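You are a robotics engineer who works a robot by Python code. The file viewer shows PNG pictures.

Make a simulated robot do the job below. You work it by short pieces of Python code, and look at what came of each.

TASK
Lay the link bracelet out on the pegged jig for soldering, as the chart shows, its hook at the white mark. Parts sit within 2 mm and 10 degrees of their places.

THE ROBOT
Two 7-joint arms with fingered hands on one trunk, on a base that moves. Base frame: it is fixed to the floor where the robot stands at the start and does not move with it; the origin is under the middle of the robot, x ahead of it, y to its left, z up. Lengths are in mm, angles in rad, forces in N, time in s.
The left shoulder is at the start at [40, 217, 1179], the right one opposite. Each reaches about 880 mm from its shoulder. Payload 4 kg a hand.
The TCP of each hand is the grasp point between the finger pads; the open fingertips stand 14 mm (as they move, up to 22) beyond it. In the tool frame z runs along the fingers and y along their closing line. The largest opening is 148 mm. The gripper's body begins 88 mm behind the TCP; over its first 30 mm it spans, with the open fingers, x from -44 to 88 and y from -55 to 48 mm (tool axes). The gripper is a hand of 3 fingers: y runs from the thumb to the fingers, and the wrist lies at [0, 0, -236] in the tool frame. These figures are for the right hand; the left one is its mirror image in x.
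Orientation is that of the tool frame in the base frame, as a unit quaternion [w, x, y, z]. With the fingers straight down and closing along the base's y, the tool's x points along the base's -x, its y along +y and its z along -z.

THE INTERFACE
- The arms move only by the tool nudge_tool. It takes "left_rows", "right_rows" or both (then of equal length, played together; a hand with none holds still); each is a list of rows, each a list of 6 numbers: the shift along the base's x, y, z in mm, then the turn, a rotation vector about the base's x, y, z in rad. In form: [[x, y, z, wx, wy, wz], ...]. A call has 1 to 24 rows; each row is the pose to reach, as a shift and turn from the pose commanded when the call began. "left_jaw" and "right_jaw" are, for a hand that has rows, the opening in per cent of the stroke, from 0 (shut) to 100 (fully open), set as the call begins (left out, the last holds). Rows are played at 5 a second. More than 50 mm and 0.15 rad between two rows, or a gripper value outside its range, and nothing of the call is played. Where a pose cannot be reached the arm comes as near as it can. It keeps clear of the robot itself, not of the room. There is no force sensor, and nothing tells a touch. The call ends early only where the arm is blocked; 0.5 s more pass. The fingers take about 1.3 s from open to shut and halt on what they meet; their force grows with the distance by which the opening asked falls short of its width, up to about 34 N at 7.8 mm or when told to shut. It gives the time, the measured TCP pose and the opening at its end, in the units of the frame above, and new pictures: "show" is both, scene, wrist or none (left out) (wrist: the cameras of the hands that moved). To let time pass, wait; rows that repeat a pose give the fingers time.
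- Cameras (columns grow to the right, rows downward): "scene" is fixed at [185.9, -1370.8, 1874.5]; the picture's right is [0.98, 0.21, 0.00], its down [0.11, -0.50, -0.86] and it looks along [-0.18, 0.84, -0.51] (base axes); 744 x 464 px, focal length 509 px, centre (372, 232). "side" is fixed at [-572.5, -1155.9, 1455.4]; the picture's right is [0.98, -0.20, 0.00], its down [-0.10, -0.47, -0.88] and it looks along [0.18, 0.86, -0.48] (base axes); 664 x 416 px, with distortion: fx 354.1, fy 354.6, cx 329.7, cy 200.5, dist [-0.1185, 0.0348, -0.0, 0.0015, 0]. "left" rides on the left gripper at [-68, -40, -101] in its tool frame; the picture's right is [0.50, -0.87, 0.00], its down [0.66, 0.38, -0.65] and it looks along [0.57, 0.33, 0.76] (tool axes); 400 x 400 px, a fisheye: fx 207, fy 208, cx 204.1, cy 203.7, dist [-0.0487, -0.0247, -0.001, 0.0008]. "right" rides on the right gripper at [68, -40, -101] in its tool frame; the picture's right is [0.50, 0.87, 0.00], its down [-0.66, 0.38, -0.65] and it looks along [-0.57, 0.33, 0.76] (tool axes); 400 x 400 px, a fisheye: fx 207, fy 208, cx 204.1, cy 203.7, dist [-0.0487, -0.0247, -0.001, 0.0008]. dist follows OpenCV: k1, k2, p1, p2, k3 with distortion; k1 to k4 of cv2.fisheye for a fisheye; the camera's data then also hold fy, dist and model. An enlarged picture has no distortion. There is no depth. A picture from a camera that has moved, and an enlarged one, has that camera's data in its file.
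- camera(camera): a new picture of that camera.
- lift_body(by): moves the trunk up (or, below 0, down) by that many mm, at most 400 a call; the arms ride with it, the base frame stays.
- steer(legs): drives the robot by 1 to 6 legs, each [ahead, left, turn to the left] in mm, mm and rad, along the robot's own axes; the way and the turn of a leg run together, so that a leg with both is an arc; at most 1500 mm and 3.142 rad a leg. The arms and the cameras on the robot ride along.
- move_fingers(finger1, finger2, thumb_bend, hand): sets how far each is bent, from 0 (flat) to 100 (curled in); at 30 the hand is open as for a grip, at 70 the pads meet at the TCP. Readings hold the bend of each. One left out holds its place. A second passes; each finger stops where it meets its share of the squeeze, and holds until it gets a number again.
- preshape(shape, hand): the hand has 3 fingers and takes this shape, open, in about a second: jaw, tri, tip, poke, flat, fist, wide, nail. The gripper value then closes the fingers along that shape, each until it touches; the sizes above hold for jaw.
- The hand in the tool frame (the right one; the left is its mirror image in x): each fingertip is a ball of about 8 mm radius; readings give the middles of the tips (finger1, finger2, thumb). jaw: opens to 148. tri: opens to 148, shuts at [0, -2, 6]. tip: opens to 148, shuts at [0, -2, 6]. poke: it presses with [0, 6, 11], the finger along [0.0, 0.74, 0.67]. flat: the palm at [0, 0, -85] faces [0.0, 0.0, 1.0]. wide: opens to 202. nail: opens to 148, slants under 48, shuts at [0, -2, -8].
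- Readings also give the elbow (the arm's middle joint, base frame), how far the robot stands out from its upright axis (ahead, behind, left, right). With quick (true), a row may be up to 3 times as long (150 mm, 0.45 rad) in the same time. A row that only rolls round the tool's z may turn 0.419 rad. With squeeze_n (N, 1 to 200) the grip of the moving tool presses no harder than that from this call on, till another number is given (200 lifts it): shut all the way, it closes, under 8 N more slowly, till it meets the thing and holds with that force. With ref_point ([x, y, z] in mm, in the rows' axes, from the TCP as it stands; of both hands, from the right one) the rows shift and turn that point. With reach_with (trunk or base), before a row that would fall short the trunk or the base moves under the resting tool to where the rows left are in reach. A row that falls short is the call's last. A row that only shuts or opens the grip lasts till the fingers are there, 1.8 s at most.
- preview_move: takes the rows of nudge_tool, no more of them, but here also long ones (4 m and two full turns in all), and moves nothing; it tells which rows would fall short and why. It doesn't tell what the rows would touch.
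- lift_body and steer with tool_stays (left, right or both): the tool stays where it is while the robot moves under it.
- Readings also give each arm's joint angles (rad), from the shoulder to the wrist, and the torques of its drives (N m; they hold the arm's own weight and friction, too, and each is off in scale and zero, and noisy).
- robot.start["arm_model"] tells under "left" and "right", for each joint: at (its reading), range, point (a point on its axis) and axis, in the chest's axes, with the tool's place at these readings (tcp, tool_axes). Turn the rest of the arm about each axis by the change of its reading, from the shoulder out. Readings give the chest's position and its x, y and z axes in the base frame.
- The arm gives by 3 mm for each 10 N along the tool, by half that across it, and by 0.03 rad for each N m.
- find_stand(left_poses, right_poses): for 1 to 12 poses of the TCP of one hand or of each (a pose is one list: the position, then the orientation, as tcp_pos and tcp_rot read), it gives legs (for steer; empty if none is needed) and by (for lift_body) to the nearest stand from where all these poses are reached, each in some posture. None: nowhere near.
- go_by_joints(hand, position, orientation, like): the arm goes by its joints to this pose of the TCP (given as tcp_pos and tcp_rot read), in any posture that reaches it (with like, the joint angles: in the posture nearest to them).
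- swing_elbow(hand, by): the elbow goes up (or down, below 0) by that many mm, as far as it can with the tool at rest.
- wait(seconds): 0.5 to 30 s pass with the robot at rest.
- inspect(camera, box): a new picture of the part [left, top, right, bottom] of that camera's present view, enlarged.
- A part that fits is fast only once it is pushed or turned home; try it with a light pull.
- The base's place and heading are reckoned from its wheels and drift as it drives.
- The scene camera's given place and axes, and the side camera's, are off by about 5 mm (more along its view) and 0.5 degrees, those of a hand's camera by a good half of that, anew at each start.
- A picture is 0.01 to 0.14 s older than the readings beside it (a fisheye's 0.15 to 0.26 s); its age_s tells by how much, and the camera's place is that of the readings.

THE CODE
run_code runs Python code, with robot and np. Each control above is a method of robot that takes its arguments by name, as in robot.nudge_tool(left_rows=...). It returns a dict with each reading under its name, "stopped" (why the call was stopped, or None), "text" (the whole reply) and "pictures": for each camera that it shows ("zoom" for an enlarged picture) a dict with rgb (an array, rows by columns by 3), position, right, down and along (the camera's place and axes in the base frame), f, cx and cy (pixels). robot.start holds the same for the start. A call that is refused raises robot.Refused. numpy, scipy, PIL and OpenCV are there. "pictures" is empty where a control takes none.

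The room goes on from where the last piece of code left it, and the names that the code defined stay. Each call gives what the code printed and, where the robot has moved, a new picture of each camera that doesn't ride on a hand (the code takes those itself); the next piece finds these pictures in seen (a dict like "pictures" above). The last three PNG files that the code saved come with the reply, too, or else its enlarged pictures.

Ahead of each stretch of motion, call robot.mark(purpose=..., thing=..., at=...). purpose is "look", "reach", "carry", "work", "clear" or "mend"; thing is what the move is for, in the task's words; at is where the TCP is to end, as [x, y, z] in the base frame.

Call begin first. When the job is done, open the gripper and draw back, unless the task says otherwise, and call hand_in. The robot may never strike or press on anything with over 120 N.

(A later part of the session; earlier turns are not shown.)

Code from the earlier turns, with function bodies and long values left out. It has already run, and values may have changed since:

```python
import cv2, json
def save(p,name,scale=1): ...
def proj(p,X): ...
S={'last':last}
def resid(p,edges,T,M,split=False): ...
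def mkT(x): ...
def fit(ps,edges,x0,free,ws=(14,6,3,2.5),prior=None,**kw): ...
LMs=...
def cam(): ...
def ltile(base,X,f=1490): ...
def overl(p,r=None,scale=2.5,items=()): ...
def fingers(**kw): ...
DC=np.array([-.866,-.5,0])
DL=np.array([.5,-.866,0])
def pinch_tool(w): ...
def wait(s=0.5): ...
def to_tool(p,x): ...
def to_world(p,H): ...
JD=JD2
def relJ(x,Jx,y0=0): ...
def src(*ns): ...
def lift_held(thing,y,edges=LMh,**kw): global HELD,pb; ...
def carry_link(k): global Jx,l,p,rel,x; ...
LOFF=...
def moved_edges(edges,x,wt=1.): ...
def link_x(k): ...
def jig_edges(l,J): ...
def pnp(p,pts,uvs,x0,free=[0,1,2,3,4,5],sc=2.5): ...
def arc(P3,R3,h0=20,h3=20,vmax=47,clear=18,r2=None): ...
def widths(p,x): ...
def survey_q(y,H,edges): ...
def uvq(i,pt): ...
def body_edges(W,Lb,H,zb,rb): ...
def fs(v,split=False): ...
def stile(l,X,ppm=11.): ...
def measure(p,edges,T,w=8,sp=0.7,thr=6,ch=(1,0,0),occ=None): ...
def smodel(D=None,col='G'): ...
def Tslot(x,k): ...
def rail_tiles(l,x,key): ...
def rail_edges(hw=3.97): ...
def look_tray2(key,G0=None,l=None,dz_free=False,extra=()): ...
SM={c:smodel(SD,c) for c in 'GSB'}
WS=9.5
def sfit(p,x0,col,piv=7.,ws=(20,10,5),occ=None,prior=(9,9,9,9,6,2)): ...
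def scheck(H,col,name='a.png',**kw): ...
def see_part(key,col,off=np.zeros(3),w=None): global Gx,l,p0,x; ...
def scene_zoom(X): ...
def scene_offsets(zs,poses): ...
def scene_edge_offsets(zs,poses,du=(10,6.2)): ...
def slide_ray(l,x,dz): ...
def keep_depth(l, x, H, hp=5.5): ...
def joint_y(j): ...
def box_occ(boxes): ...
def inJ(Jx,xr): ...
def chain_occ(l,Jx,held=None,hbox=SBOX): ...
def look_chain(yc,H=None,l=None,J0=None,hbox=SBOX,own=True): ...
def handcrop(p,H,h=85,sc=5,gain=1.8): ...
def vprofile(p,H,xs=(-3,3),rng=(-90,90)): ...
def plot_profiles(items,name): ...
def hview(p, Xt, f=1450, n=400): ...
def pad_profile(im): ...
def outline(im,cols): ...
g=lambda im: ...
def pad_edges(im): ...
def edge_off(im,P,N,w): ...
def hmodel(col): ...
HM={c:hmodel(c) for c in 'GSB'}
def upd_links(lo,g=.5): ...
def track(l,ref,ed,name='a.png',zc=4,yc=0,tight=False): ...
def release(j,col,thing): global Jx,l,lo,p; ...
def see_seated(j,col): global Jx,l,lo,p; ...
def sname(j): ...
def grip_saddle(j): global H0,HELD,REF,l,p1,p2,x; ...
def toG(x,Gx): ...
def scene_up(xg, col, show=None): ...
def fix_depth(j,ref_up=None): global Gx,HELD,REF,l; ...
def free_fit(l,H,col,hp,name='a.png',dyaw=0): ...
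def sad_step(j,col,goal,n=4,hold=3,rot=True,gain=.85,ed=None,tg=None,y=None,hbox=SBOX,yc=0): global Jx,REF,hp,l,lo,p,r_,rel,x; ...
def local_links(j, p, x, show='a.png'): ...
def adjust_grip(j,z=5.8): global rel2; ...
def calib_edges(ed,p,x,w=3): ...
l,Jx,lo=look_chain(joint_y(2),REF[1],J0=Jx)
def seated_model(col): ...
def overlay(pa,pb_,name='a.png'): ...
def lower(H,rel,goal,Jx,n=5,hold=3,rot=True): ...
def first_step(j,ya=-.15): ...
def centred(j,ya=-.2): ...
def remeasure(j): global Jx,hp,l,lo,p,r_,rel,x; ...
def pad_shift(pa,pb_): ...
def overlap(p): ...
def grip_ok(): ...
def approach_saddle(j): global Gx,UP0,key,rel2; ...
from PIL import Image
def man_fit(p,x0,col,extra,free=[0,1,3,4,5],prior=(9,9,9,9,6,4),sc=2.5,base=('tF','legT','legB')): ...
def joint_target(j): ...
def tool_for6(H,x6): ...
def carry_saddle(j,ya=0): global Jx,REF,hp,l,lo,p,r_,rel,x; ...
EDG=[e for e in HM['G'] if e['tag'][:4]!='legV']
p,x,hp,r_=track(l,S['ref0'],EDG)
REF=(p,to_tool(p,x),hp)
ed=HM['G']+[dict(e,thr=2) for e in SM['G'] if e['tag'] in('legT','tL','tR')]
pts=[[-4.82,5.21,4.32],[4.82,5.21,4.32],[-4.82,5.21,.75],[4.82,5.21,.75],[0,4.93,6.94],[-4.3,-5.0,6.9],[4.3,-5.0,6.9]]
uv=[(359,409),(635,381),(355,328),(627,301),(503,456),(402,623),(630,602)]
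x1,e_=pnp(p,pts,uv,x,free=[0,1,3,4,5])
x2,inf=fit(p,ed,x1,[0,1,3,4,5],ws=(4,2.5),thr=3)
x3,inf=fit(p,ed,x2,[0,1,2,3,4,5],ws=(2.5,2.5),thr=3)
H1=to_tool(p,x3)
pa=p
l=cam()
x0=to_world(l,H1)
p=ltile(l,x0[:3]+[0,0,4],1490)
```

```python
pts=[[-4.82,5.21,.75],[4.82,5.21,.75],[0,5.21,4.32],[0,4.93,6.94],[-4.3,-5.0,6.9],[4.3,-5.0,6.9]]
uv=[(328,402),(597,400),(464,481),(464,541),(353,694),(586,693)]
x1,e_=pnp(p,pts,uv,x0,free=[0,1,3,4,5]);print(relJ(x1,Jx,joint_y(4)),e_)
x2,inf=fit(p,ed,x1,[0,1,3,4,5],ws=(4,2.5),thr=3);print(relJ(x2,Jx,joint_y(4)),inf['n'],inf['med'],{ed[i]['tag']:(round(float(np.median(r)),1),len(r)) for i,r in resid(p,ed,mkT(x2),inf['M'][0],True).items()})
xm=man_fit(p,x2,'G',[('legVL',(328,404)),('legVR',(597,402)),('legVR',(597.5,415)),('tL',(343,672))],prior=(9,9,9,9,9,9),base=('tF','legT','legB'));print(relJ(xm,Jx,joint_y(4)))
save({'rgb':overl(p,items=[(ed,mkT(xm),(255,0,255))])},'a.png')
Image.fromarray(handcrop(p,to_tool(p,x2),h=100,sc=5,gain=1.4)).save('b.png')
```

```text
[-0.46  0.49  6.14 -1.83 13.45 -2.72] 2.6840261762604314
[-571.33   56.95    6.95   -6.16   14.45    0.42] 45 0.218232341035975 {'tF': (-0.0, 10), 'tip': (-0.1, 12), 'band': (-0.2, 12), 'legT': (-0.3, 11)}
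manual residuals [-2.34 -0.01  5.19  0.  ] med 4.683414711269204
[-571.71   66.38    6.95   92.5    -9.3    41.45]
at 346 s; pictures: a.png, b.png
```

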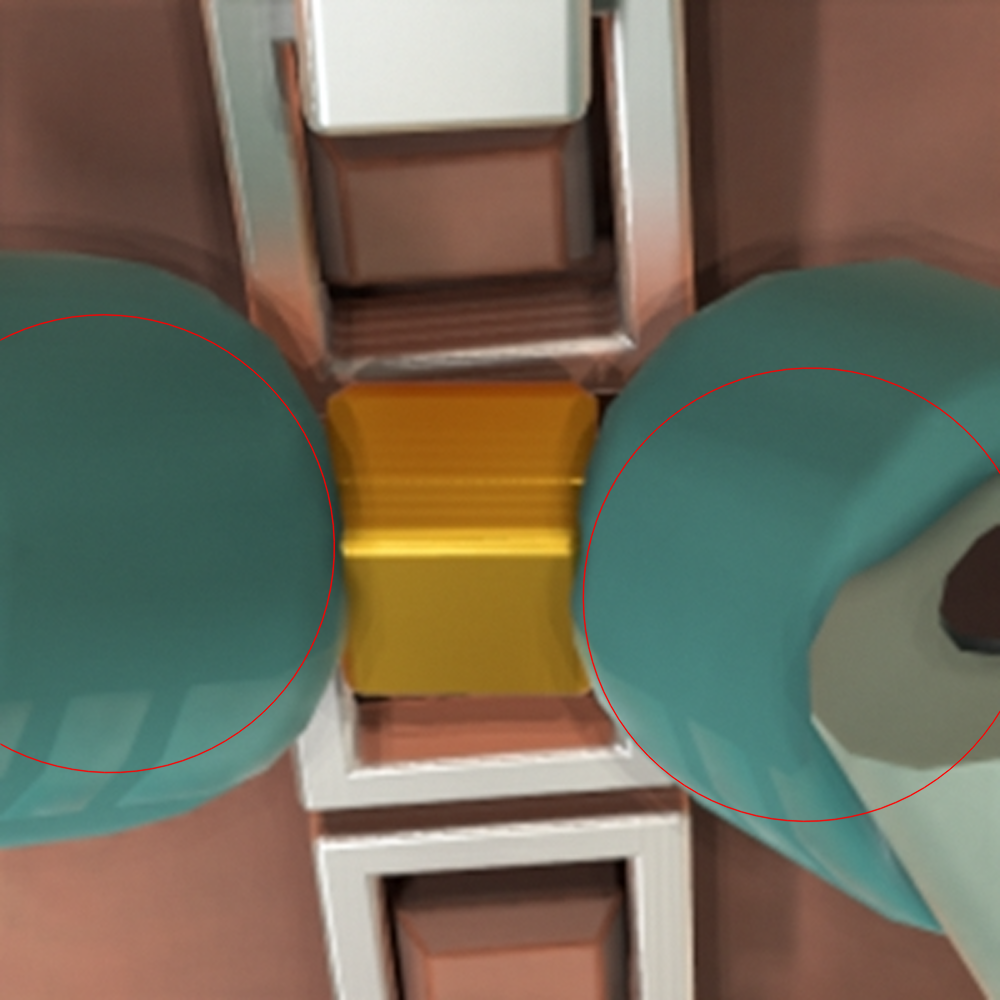

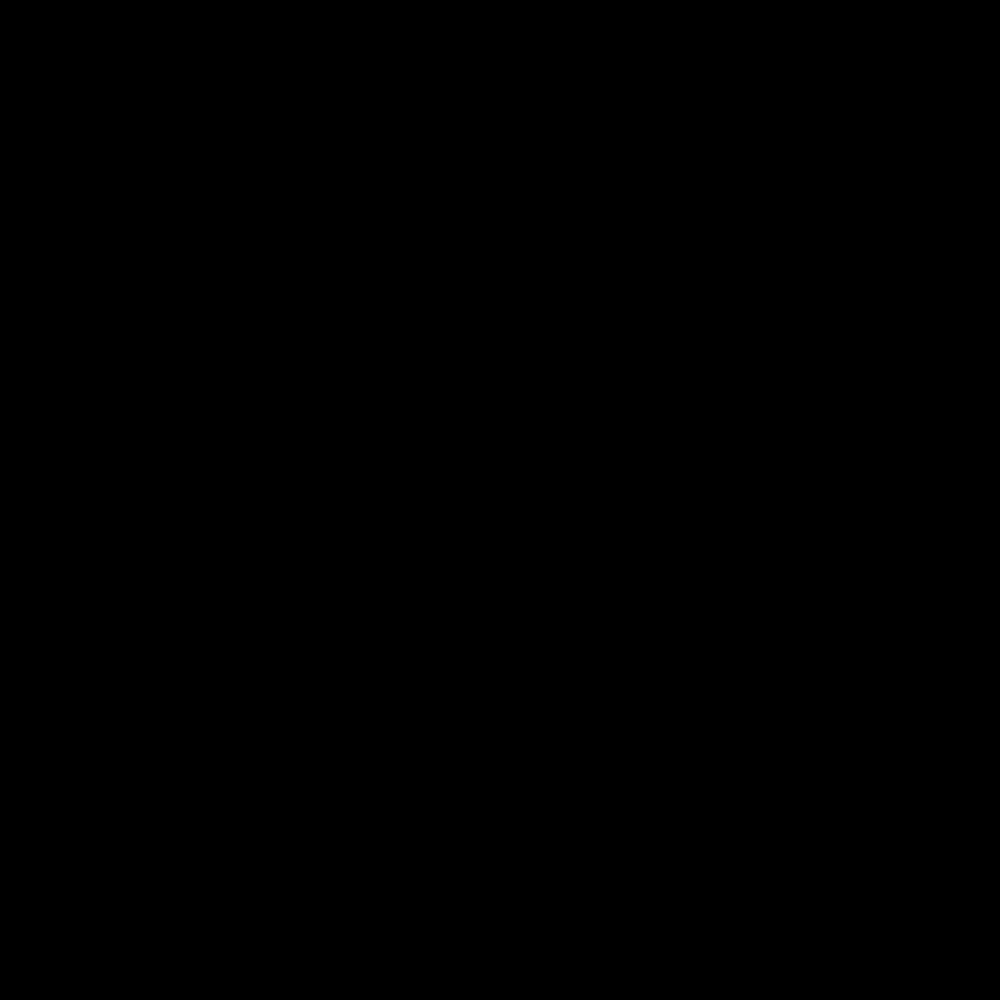

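```python
xm=man_fit(p,x1,'G',[('legVL',(328,404)),('legVR',(597,402)),('legVR',(597.5,415)),('tL',(342,672))],prior=(9,9,9,9,9,9),base=('tF','legT','legB'));print(relJ(xm,Jx,joint_y(4)))
save({'rgb':overl(p,items=[(ed,mkT(xm),(255,0,255))])},'a.png')
im=overl(p,r=None)
q=np.clip(cv2.resize(im[360:720,290:650],None,fx=3,fy=3,interpolation=cv2.INTER_CUBIC).astype(float)*1.4,0,255).astype(np.uint8).copy()
for k in range(0,360,20):
    cv2.putText(q,str(290+k),(k*3,12),0,.4,(255,255,255));cv2.line(q,(k*3,14),(k*3,24),(255,255,255));cv2.putText(q,str(360+k),(0,k*3+4),0,.4,(255,255,255))
Image.fromarray(q).save('b.png')
```

```text
manual residuals [ 0.68 -0.38 -0.03  0.03] med 0.09138453117157218
[-0.28  0.47  6.14  0.35 13.4  -5.52]
at 346 s; pictures: a.png, b.png
```

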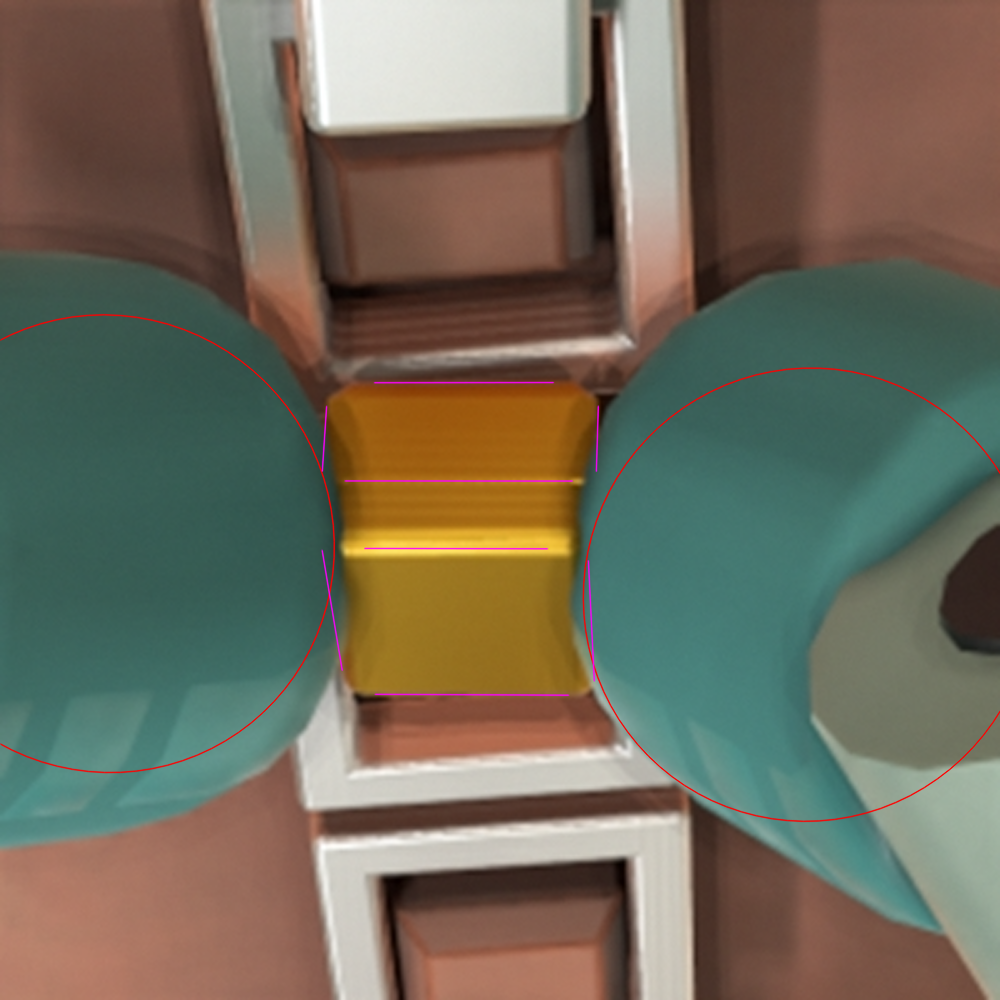

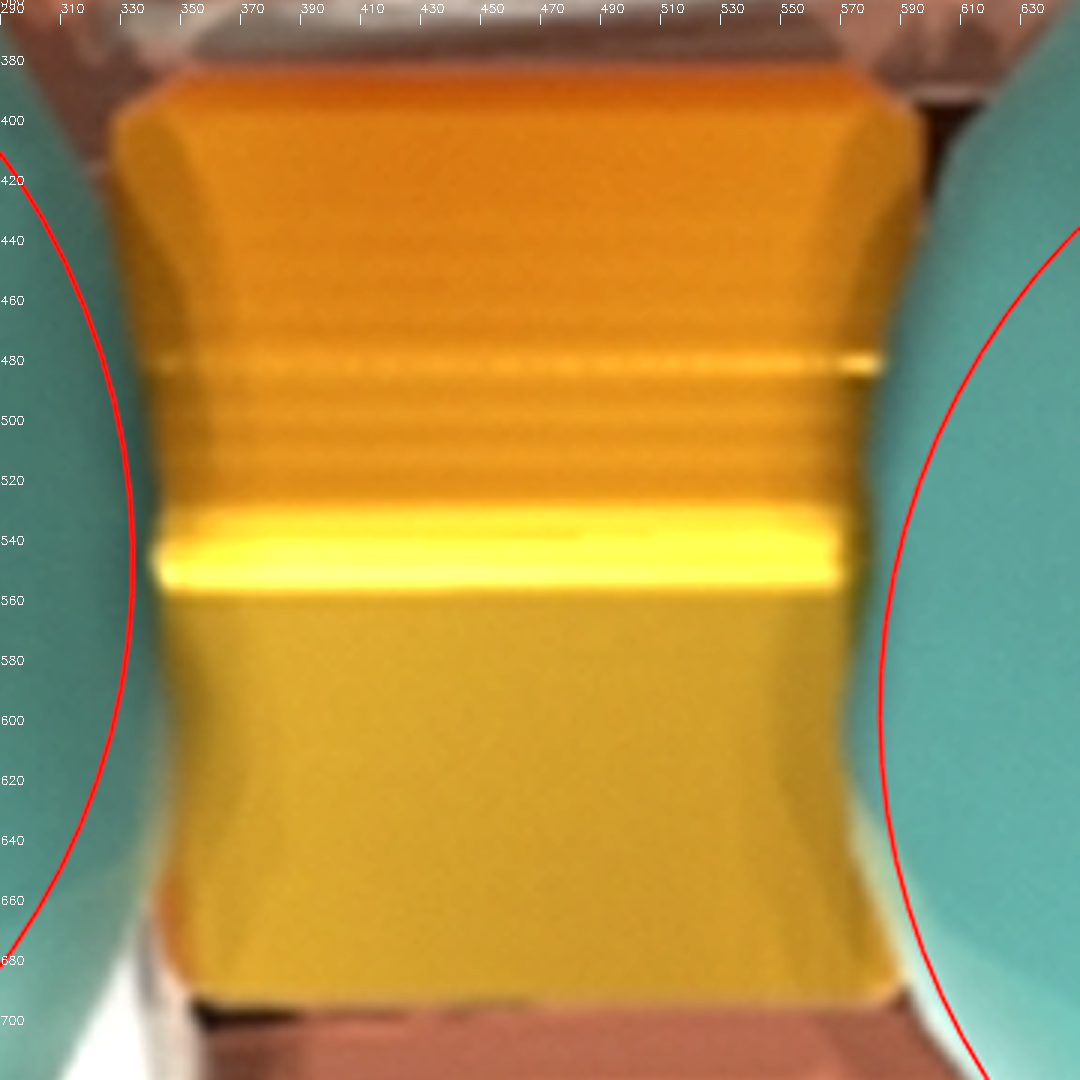

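```python
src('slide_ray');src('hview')
def pad_ab(pr,p_,l_):
    ps=pad_shift(pr,p_);C=l_['tcp']+l_['Rt']@pinch_tool(WS);Jm=np.c_[[(proj(p_,C+l_['Rt']@a*.1)-proj(p_,C))[0]*10*1450/p_['f'] for a in(DL,DC)]].T
    return ps,np.linalg.solve(Jm,ps.mean(0))
Hr=REF[1];Cs=Hr[0].T@(pinch_tool(WS)-Hr[1]);print('nominal pinch in saddle before',Cs,REF[2])
for pp,xx,nm in((pa,x3,'slack'),(p,xm,'firm')):
    ps,ab=pad_ab(REF[0],pp,l);print(nm,ps.tolist(),ab)
    for d in(-1,-.5,0,.5,1):
        xs=slide_ray(l,xx,d);Hn=to_tool(pp,xs);Cn=Hn[0].T@(pinch_tool(WS)+DL*ab[0]+DC*ab[1]-Hn[1]);print(d,relJ(xs,Jx,joint_y(4))[:3],Cn-Cs)
```

```text
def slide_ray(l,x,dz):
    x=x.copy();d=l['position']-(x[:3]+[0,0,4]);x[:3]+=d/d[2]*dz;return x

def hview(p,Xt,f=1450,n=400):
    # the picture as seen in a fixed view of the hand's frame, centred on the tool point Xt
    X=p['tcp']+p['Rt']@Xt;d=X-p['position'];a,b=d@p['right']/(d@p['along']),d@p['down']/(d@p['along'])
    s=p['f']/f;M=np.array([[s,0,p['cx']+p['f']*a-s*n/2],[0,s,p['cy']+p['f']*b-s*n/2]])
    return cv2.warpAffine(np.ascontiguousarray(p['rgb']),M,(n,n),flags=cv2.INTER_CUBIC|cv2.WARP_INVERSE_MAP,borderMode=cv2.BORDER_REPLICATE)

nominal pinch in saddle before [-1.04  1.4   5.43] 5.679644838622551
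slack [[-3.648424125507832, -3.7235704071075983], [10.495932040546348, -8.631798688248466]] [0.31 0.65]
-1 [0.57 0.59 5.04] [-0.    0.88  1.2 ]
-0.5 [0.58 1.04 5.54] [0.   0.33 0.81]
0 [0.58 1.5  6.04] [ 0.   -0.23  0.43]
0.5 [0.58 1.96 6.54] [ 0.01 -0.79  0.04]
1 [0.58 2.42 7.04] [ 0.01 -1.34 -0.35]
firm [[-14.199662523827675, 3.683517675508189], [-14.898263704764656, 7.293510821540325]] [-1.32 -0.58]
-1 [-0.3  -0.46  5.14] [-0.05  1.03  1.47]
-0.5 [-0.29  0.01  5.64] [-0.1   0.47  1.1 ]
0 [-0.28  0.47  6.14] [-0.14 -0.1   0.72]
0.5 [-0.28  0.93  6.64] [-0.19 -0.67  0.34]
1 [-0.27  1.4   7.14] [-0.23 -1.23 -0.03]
at 346 s; pictures: none, as the robot has not moved
```

```python
x=slide_ray(l,xm,-.12);hp=6.4;REF=(p,to_tool(p,x),hp);S['roll']=-1.2
rel=relJ(x,Jx,joint_y(4))-joint_target(4)[0];print(rel)
rel[4]=min(rel[4],12.95)
ED2=[e for e in ed if e['tag'] in('tF','tip','legT')]
sad_step(4,'G',[0,-.8,7.3],n=7,hold=3,gain=1,ed=ED2);local_links(4,p,x,None);print(overlap(p))
save({'rgb':overl(p,items=[(ed,mkT(x),(255,0,255))])},'a.png')
```

```text
[-0.32  0.14  6.02  0.35 13.4  -4.32]
t 348.5 stopped None tcp [537.  573.6 849. ] err [-0.97 -0.92  0.2 ] rot err deg [-0.07  0.17  0.02]
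L2 [0.41 0.29 1.48] n67  L3 [ 0.27  0.12 -0.48] n63  L4 [0.48 0.27 3.33] n53  L6 [-0.02  0.27 -0.29] n62  L7 [-0.33  0.39 -0.05] n134
chain [514.85 669.93 827.14  11.93   0.04  -0.05] 590 0.3
pads [[6.0, -8.2], [-1.2, -2.2]] in hand dx dz yaw pitch roll [ 0.   -0.12 -0.06  0.02 -0.04] pinch height 6.52 {'tF': (2.3, 10), 'tip': (1.3, 12), 'legT': (0.9, 11)}
REL [ 0.74 -1.02  6.39 -0.59  0.41 -0.06] arm err [ 0.74 -0.22 -0.91] touch at 4.03
link y {4: {'oF': 0.24, 'iF': 0.33}, 5: {}} table 0.43 0.01
1.2256901184310465
at 348 s; pictures: scene, side, a.png
```

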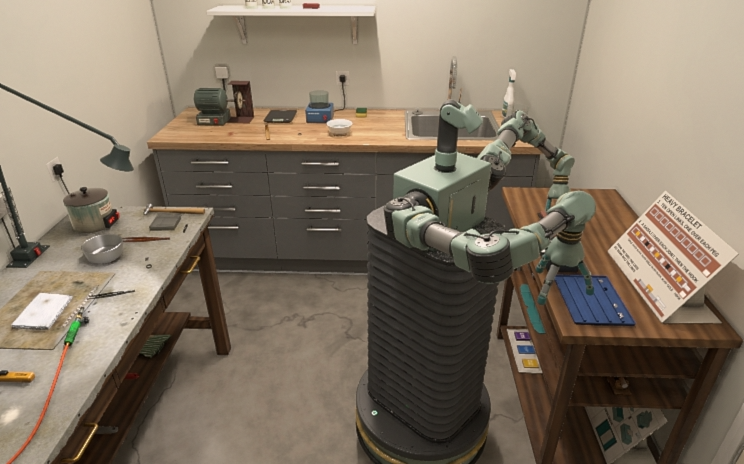

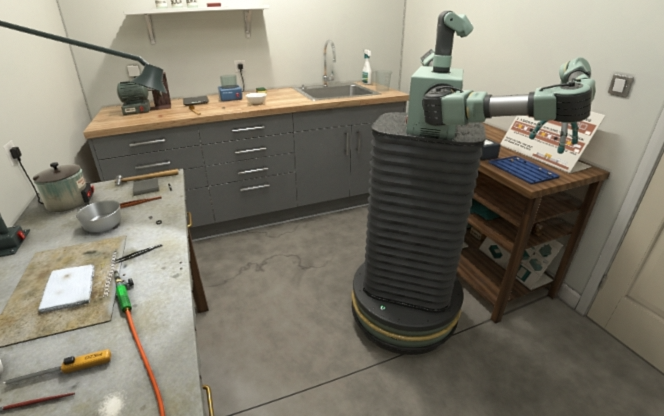

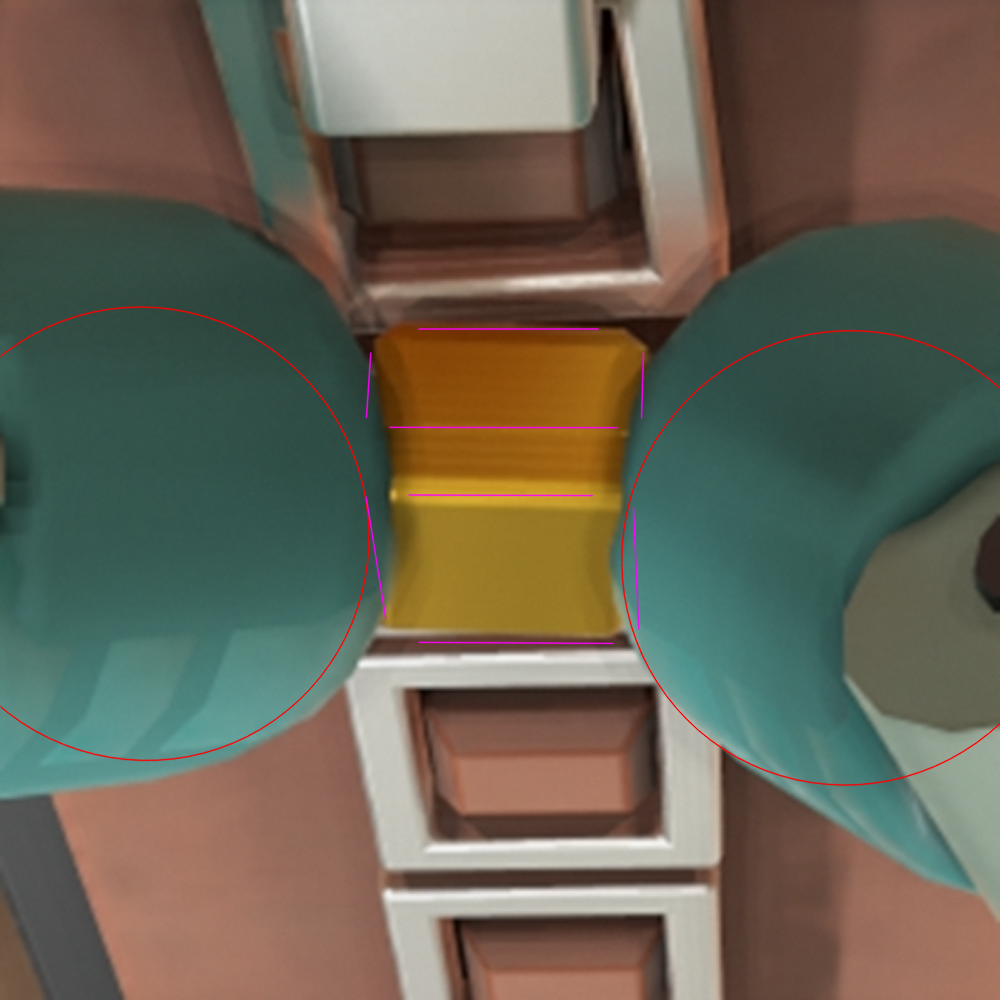

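```python
def grid(p,x0_,y0_,w,h,sc=3,g=1.4,items=()):
    im=cv2.resize(np.asarray(p['rgb']),None,fx=2.5,fy=2.5,interpolation=cv2.INTER_CUBIC) if not items else overl(p,items=items)
    q=np.clip(cv2.resize(im[y0_:y0_+h,x0_:x0_+w],None,fx=sc,fy=sc,interpolation=cv2.INTER_CUBIC).astype(float)*g,0,255).astype(np.uint8).copy()
    for k in range(0,max(w,h),20):
        cv2.putText(q,str(x0_+k),(int(k*sc),12),0,.35,(255,255,255));cv2.line(q,(int(k*sc),14),(int(k*sc),24),(255,255,255));cv2.putText(q,str(y0_+k),(0,int(k*sc)+4),0,.35,(255,255,255))
    return q
Image.fromarray(grid(p,320,300,360,360)).save('a.png')
it=[(LMs,mkT(inJ(Jx,link_x(k))),(255,0,255)) for k in range(2,8)]
pw=ltile(l,inJ(Jx,[0,joint_y(4)+8,3,0,0,0])[:3],1100)
save({'rgb':overl(pw,items=it)},'b.png');save({'rgb':overl(pw)},'c.png')
print([(e['tag'],np.round(e['a'],1).tolist(),np.round(e['b'],1).tolist()) for e in LMs])
```

```text
[('oL', [-8.0, -8.7, 4.0], [-8.0, 8.7, 4.0]), ('oF', [-7.2, -9.5, 4.0], [7.2, -9.5, 4.0]), ('oR', [8.0, -8.7, 4.0], [8.0, 8.7, 4.0]), ('oN', [-7.2, 9.5, 4.0], [7.2, 9.5, 4.0]), ('iF', [-4.6, -6.9, 4.0], [4.6, -6.9, 4.0]), ('iN', [-4.6, 6.9, 4.0], [4.6, 6.9, 4.0]), ('iL', [-5.4, -6.1, 4.0], [-5.4, 6.1, 4.0]), ('iR', [5.4, -6.1, 4.0], [5.4, 6.1, 4.0])]
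at 348 s; pictures: a.png, b.png, c.png
```

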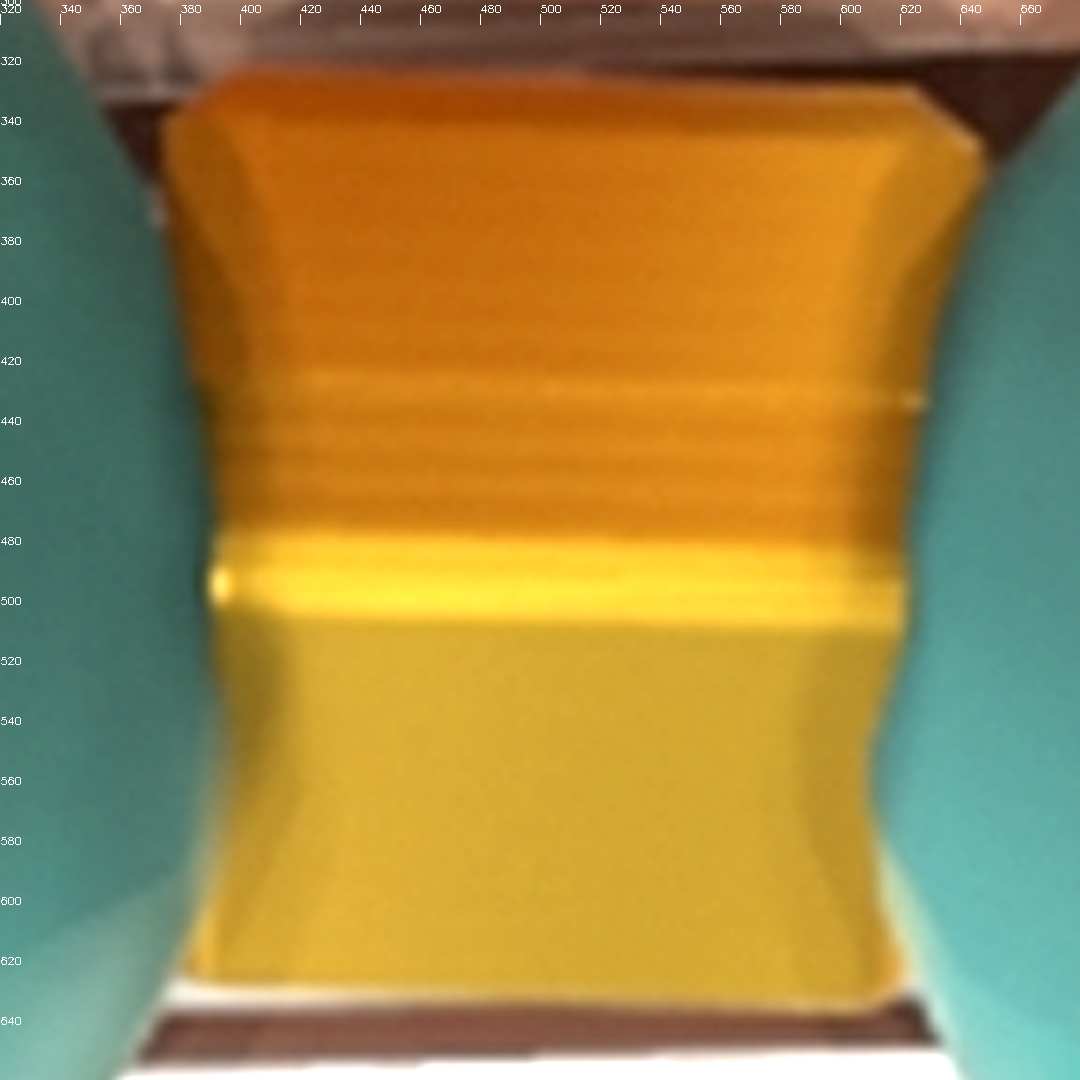

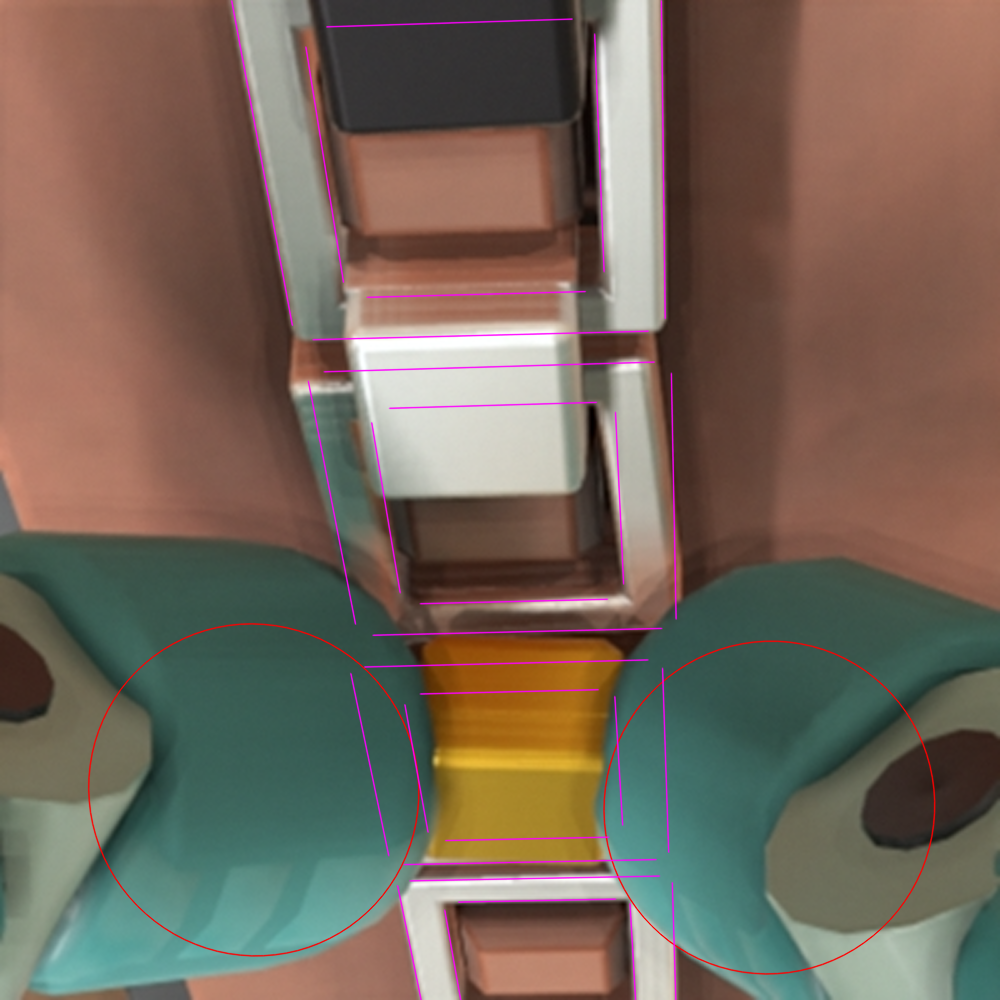

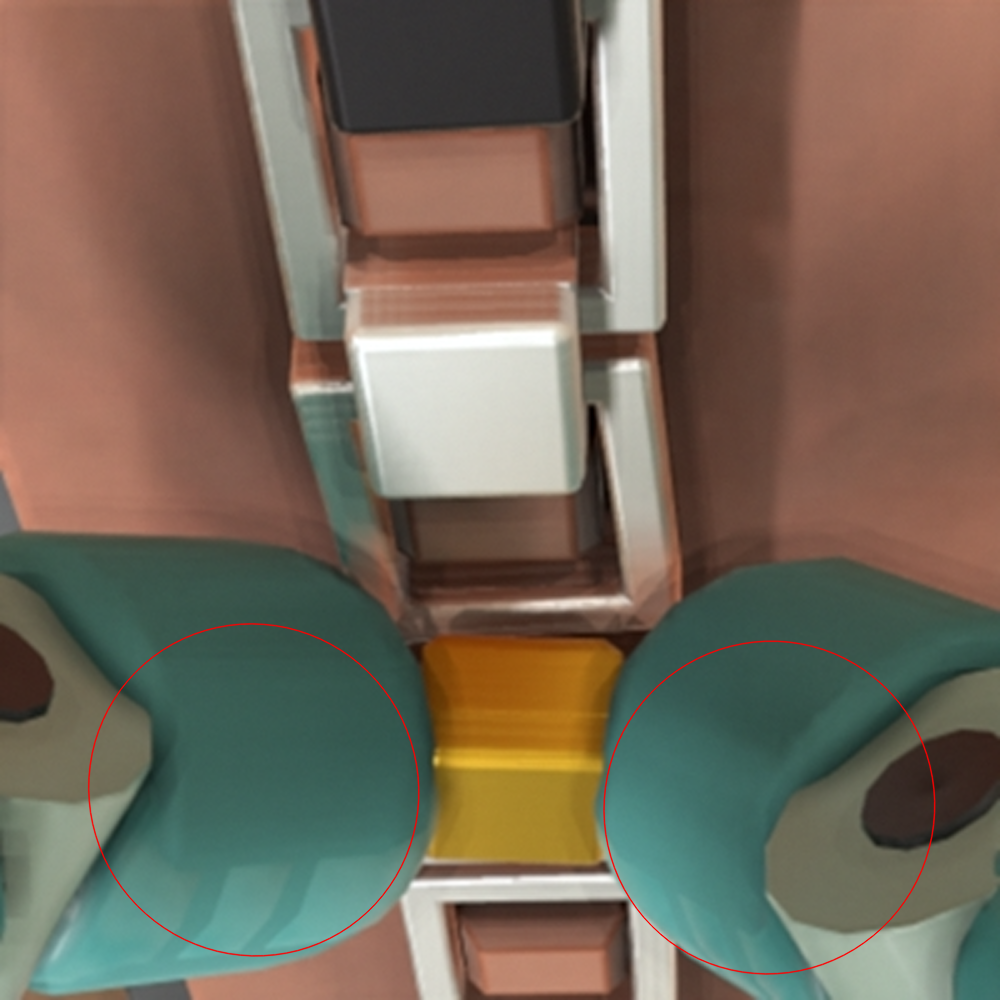

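```python
p4=ltile(l,inJ(Jx,[0,-84,3,0,0,0])[:3],1490);x4=inJ(Jx,[.1,-84+.1,0,4,0,0])+0;x4=inJ(Jx,np.array(link_x(4))*[0,0,1,0,0,0]+[.1,-84+.1,0,4,0,0])
occ=S['occ']
for fr in([0,1,3],[0,1,2,3,4,5]):
    xk,inf=fit(p4,LMs,x4,fr,ws=(7,4,2.5),occ=occ,thr=4,prior=[2,2,.5,5,3,3]);print(relJ(xk,Jx,-84),inf['n'],inf['med'],{LMs[i]['tag']:(round(float(np.median(r)),1),len(r)) for i,r in resid(p4,LMs,mkT(xk),inf['M'][0],True).items()})
    if len(fr)==3: xk3=xk
save({'rgb':overl(p4,items=[(LMs,mkT(xk3),(255,0,255))])},'b.png')
pts=[[-4.82,5.21,.75],[4.82,5.21,.75],[0,5.21,4.32],[-4.1,-5.0,6.9],[4.1,-5.0,6.9]]
uv=[(374.5,340),(647,349),(507,428),(386,627),(612,636)]
x1,e_=pnp(p,pts,uv,x,free=[0,1,3,4,5]);print(relJ(x1,Jx,joint_y(4)),e_)
xm=man_fit(p,x1,'G',[('legVL',(374,345)),('legVL',(373.5,358)),('legVR',(647.5,352))],prior=(9,9,9,9,9,9),base=('tF','legT','legB'));print(relJ(xm,Jx,joint_y(4)))
save({'rgb':overl(p,items=[(ed,mkT(xm),(255,0,255))])},'a.png');print(JD)
```

```text
[ 0.4   0.39 -0.    3.42 -0.   -0.  ] 53 0.17428017124029793 {'oL': (-1.2, 2), 'oF': (1.8, 4), 'oR': (0.0, 20), 'oN': (-1.4, 3), 'iF': (0.1, 13), 'iR': (1.6, 8)}
[ 0.44  0.27 -0.09  3.44  0.4  -0.49] 57 0.15734566666437905 {'oL': (-0.8, 2), 'oF': (1.8, 4), 'oR': (0.0, 20), 'oN': (-0.1, 3), 'iF': (0.1, 13), 'iR': (1.6, 9)}
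[ 0.53 -0.12  6.39 -5.18  4.91 -0.51] 1.3554898514565537
manual residuals [ 0.07 -0.09  0.02] med 0.1747275602120106
[ 0.32 -0.35  6.39 -7.14  3.14  1.61]
{'wr': np.float64(5.877266694873008), 'hr': np.float64(7.658983551038871), 'ye': np.float64(15.646955067071682), 'yf': np.float64(-219.69639238289406), 'rb': np.float64(0.5482749537399183), 'rh1': np.float64(1.3553253691780596), 'rh2': np.float64(1.7490244889894335), 'rin': np.float64(0.2562626331065754), 'pl': np.float64(3.7713243953783127), 'pw': np.float64(4.899764988918738), 'h1': np.float64(2.530757330038183), 'h2': np.float64(4.265892923545956), 'tl': np.float64(2.531318848881016), 'tw': np.float64(3.6737905939846605), 'bw': np.float64(27.28098733802585), 'by': np.float64(40.364126810136135), 'bh': 11.0, 'mx0': np.float64(-25.028841378508552), 'mx1': np.float64(-8.983852178815894), 'my0': np.float64(-227.00127863350278), 'my1': np.float64(-206.5734049616916)}
at 348 s; pictures: b.png, a.png
```

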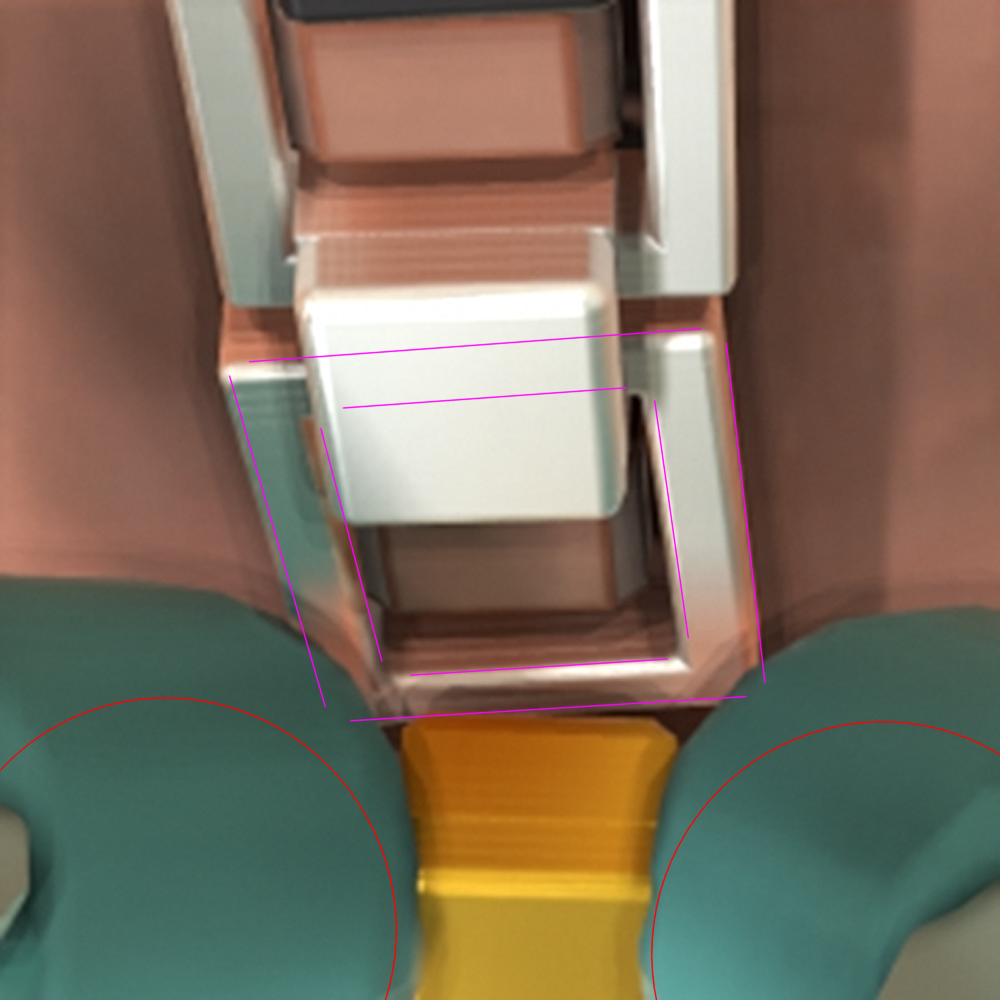

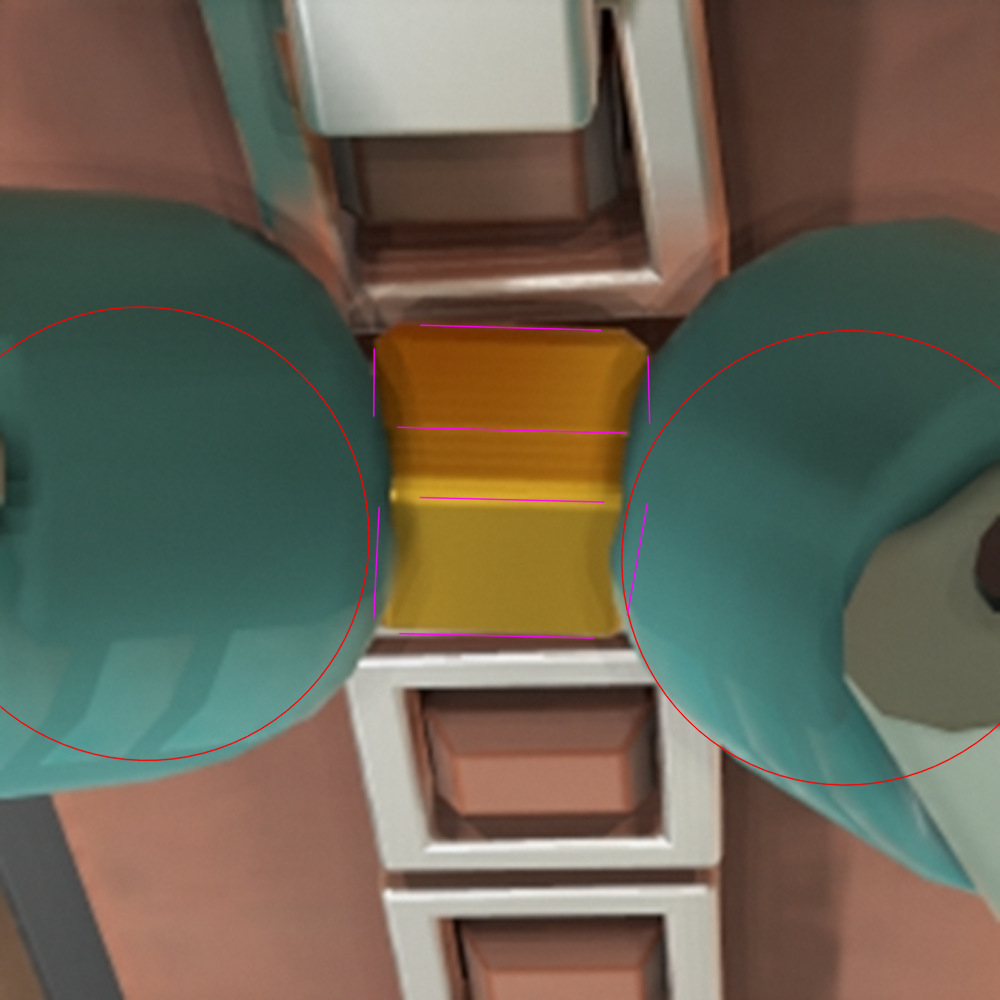

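```python
ex=[('legVL',(374,345)),('legVL',(373.5,358)),('legVR',(647.5,352)),('tF',(400,627.5)),('tF',(450,629.5)),('tF',(550,634)),('tF',(600,636.5)),('tR',(622,622)),('tL',(381,620))]
for d in(-.6,0,.6):
    xq=man_fit(p,slide_ray(l,x1,d),'G',ex[:-2],prior=(9,9,9,9,9,9),base=('legT','legB'));print(d,relJ(xq,Jx,joint_y(4)))
    xq2=man_fit(p,slide_ray(l,x1,d),'G',ex,prior=(9,9,9,9,9,9),base=('legT','legB'));print(d,relJ(xq2,Jx,joint_y(4)))
    Hn=to_tool(p,xq2);ps,ab=pad_ab(REF[0],p,l);H_=REF[1];print('   slip',Hn[0].T@(pinch_tool(WS)+DL*(ab[0]-1.32)+DC*(ab[1]-.58)-Hn[1])-H_[0].T@(pinch_tool(WS)+DL*-1.32+DC*-.58-H_[1]))
    if d==0: xm=xq2
save({'rgb':overl(p,items=[(ed,mkT(xm),(255,0,255))])},'a.png')
```

```text
manual residuals [-0.25 -0.05  0.36  0.21  0.19 -0.04 -0.25] med 0.2515286534542851
-0.6 [ 0.69 -1.13  5.79 -2.91  3.68 -2.01]
manual residuals [-0.21  0.01  0.41  0.11  0.14 -0.   -0.17  2.98 -0.38] med 0.2743341171215083
-0.6 [ 0.71 -1.13  5.79 -2.7   3.68 -2.28]
   slip [0.13 0.68 0.63]
manual residuals [-0.17  0.2  -0.02  0.2   0.22  0.06 -0.12] med 0.376912003659943
0 [ 1.07 -0.23  6.39  0.16  4.05 -3.95]
manual residuals [ 0.07  0.3  -0.23  0.16  0.2   0.07 -0.09  3.71 -0.32] med 0.2978763945187517
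0 [ 0.82 -0.2   6.39 -2.53  4.21 -2.4 ]
   slip [ 0.07 -0.22  0.08]
manual residuals [ 0.25 -0.04 -0.18  0.67  0.53  0.03 -0.32] med 0.5753770642833484
0.6 [  0.07   0.8    6.99 -10.81   4.61   3.14]
manual residuals [ 0.2   0.43 -1.05  0.16  0.21  0.12 -0.02  4.46 -0.3 ] med 0.5109838131142239
0.6 [ 0.92  0.72  6.99 -2.48  4.75 -2.47]
   slip [-0.02 -1.14 -0.44]
at 348 s; pictures: a.png
```

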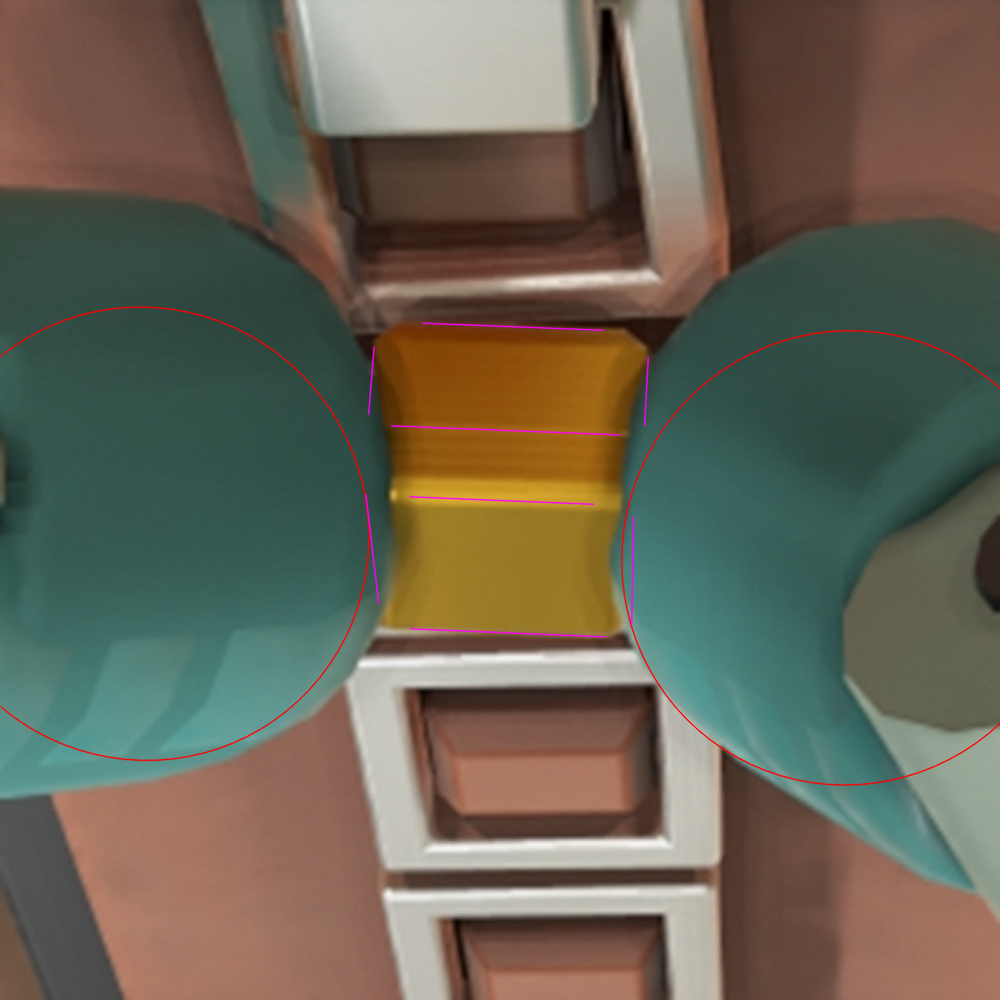

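```python
LOFF[4]=(.4,.3,3.4);S['roll']=-1.
x=inJ(Jx,[.6,joint_y(4)-.42,6.25,-4.2,4.1,-1.]);print(relJ(x,Jx,joint_y(4)))
x,inf=fit(p,[e for e in ed if e['tag'] in('tip','legT')],x,[1],ws=(4,2.5),thr=2,prior=[1]*6);print(relJ(x,Jx,joint_y(4)))
hp=6.5;REF=(p,to_tool(p,x),hp);tg4=np.array([.22,.15,0,-.5,0,-1.]);rel=relJ(x,Jx,joint_y(4))-tg4
sad_step(4,'G',[0,-.9,6.8],n=4,hold=3,gain=1,ed=ED2,tg=tg4);local_links(4,p,x,None);print(overlap(p))
save({'rgb':overl(p,items=[(ed,mkT(x),(255,0,255))])},'a.png');Image.fromarray(grid(p,320,300,360,360)).save('b.png')
```

```text
[ 0.6  -0.42  6.25 -4.2   4.1  -1.  ]
[ 0.62 -0.34  6.25 -4.2   4.1  -1.  ]
t 350.1 stopped None tcp [534.9 574.  849.4] err [-2.71 -1.13 -0.14] rot err deg [ 0.14 -0.17  0.08]
L2 [0.24 0.34 1.2 ] n56  L3 [ 0.32  0.26 -0.34] n57  L4 [0.18 0.27 3.51] n56  L6 [-0.13  0.38 -0.07] n41  L7 [-0.33  0.42  0.29] n113
chain [516.02 669.66 828.62  11.8   -0.05   0.09] 514 0.2
pads [[7.2, 13.0], [13.7, -2.6]] in hand dx dz yaw pitch roll [-0.    0.04  0.08 -0.08  0.06] pinch height 6.46 {'tF': (1.5, 8), 'tip': (0.7, 12), 'legT': (-0.1, 5)}
REL [ 0.65 -0.35  7.25 -0.07 -0.08 -0.51] arm err [0.65 0.55 0.45] touch at 4.09
link y {4: {'oF': -0.02, 'iF': 0.35}, 5: {}} table 0.3 0.01
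0.7857843021904891
at 350 s; pictures: scene, side, a.png, b.png
```

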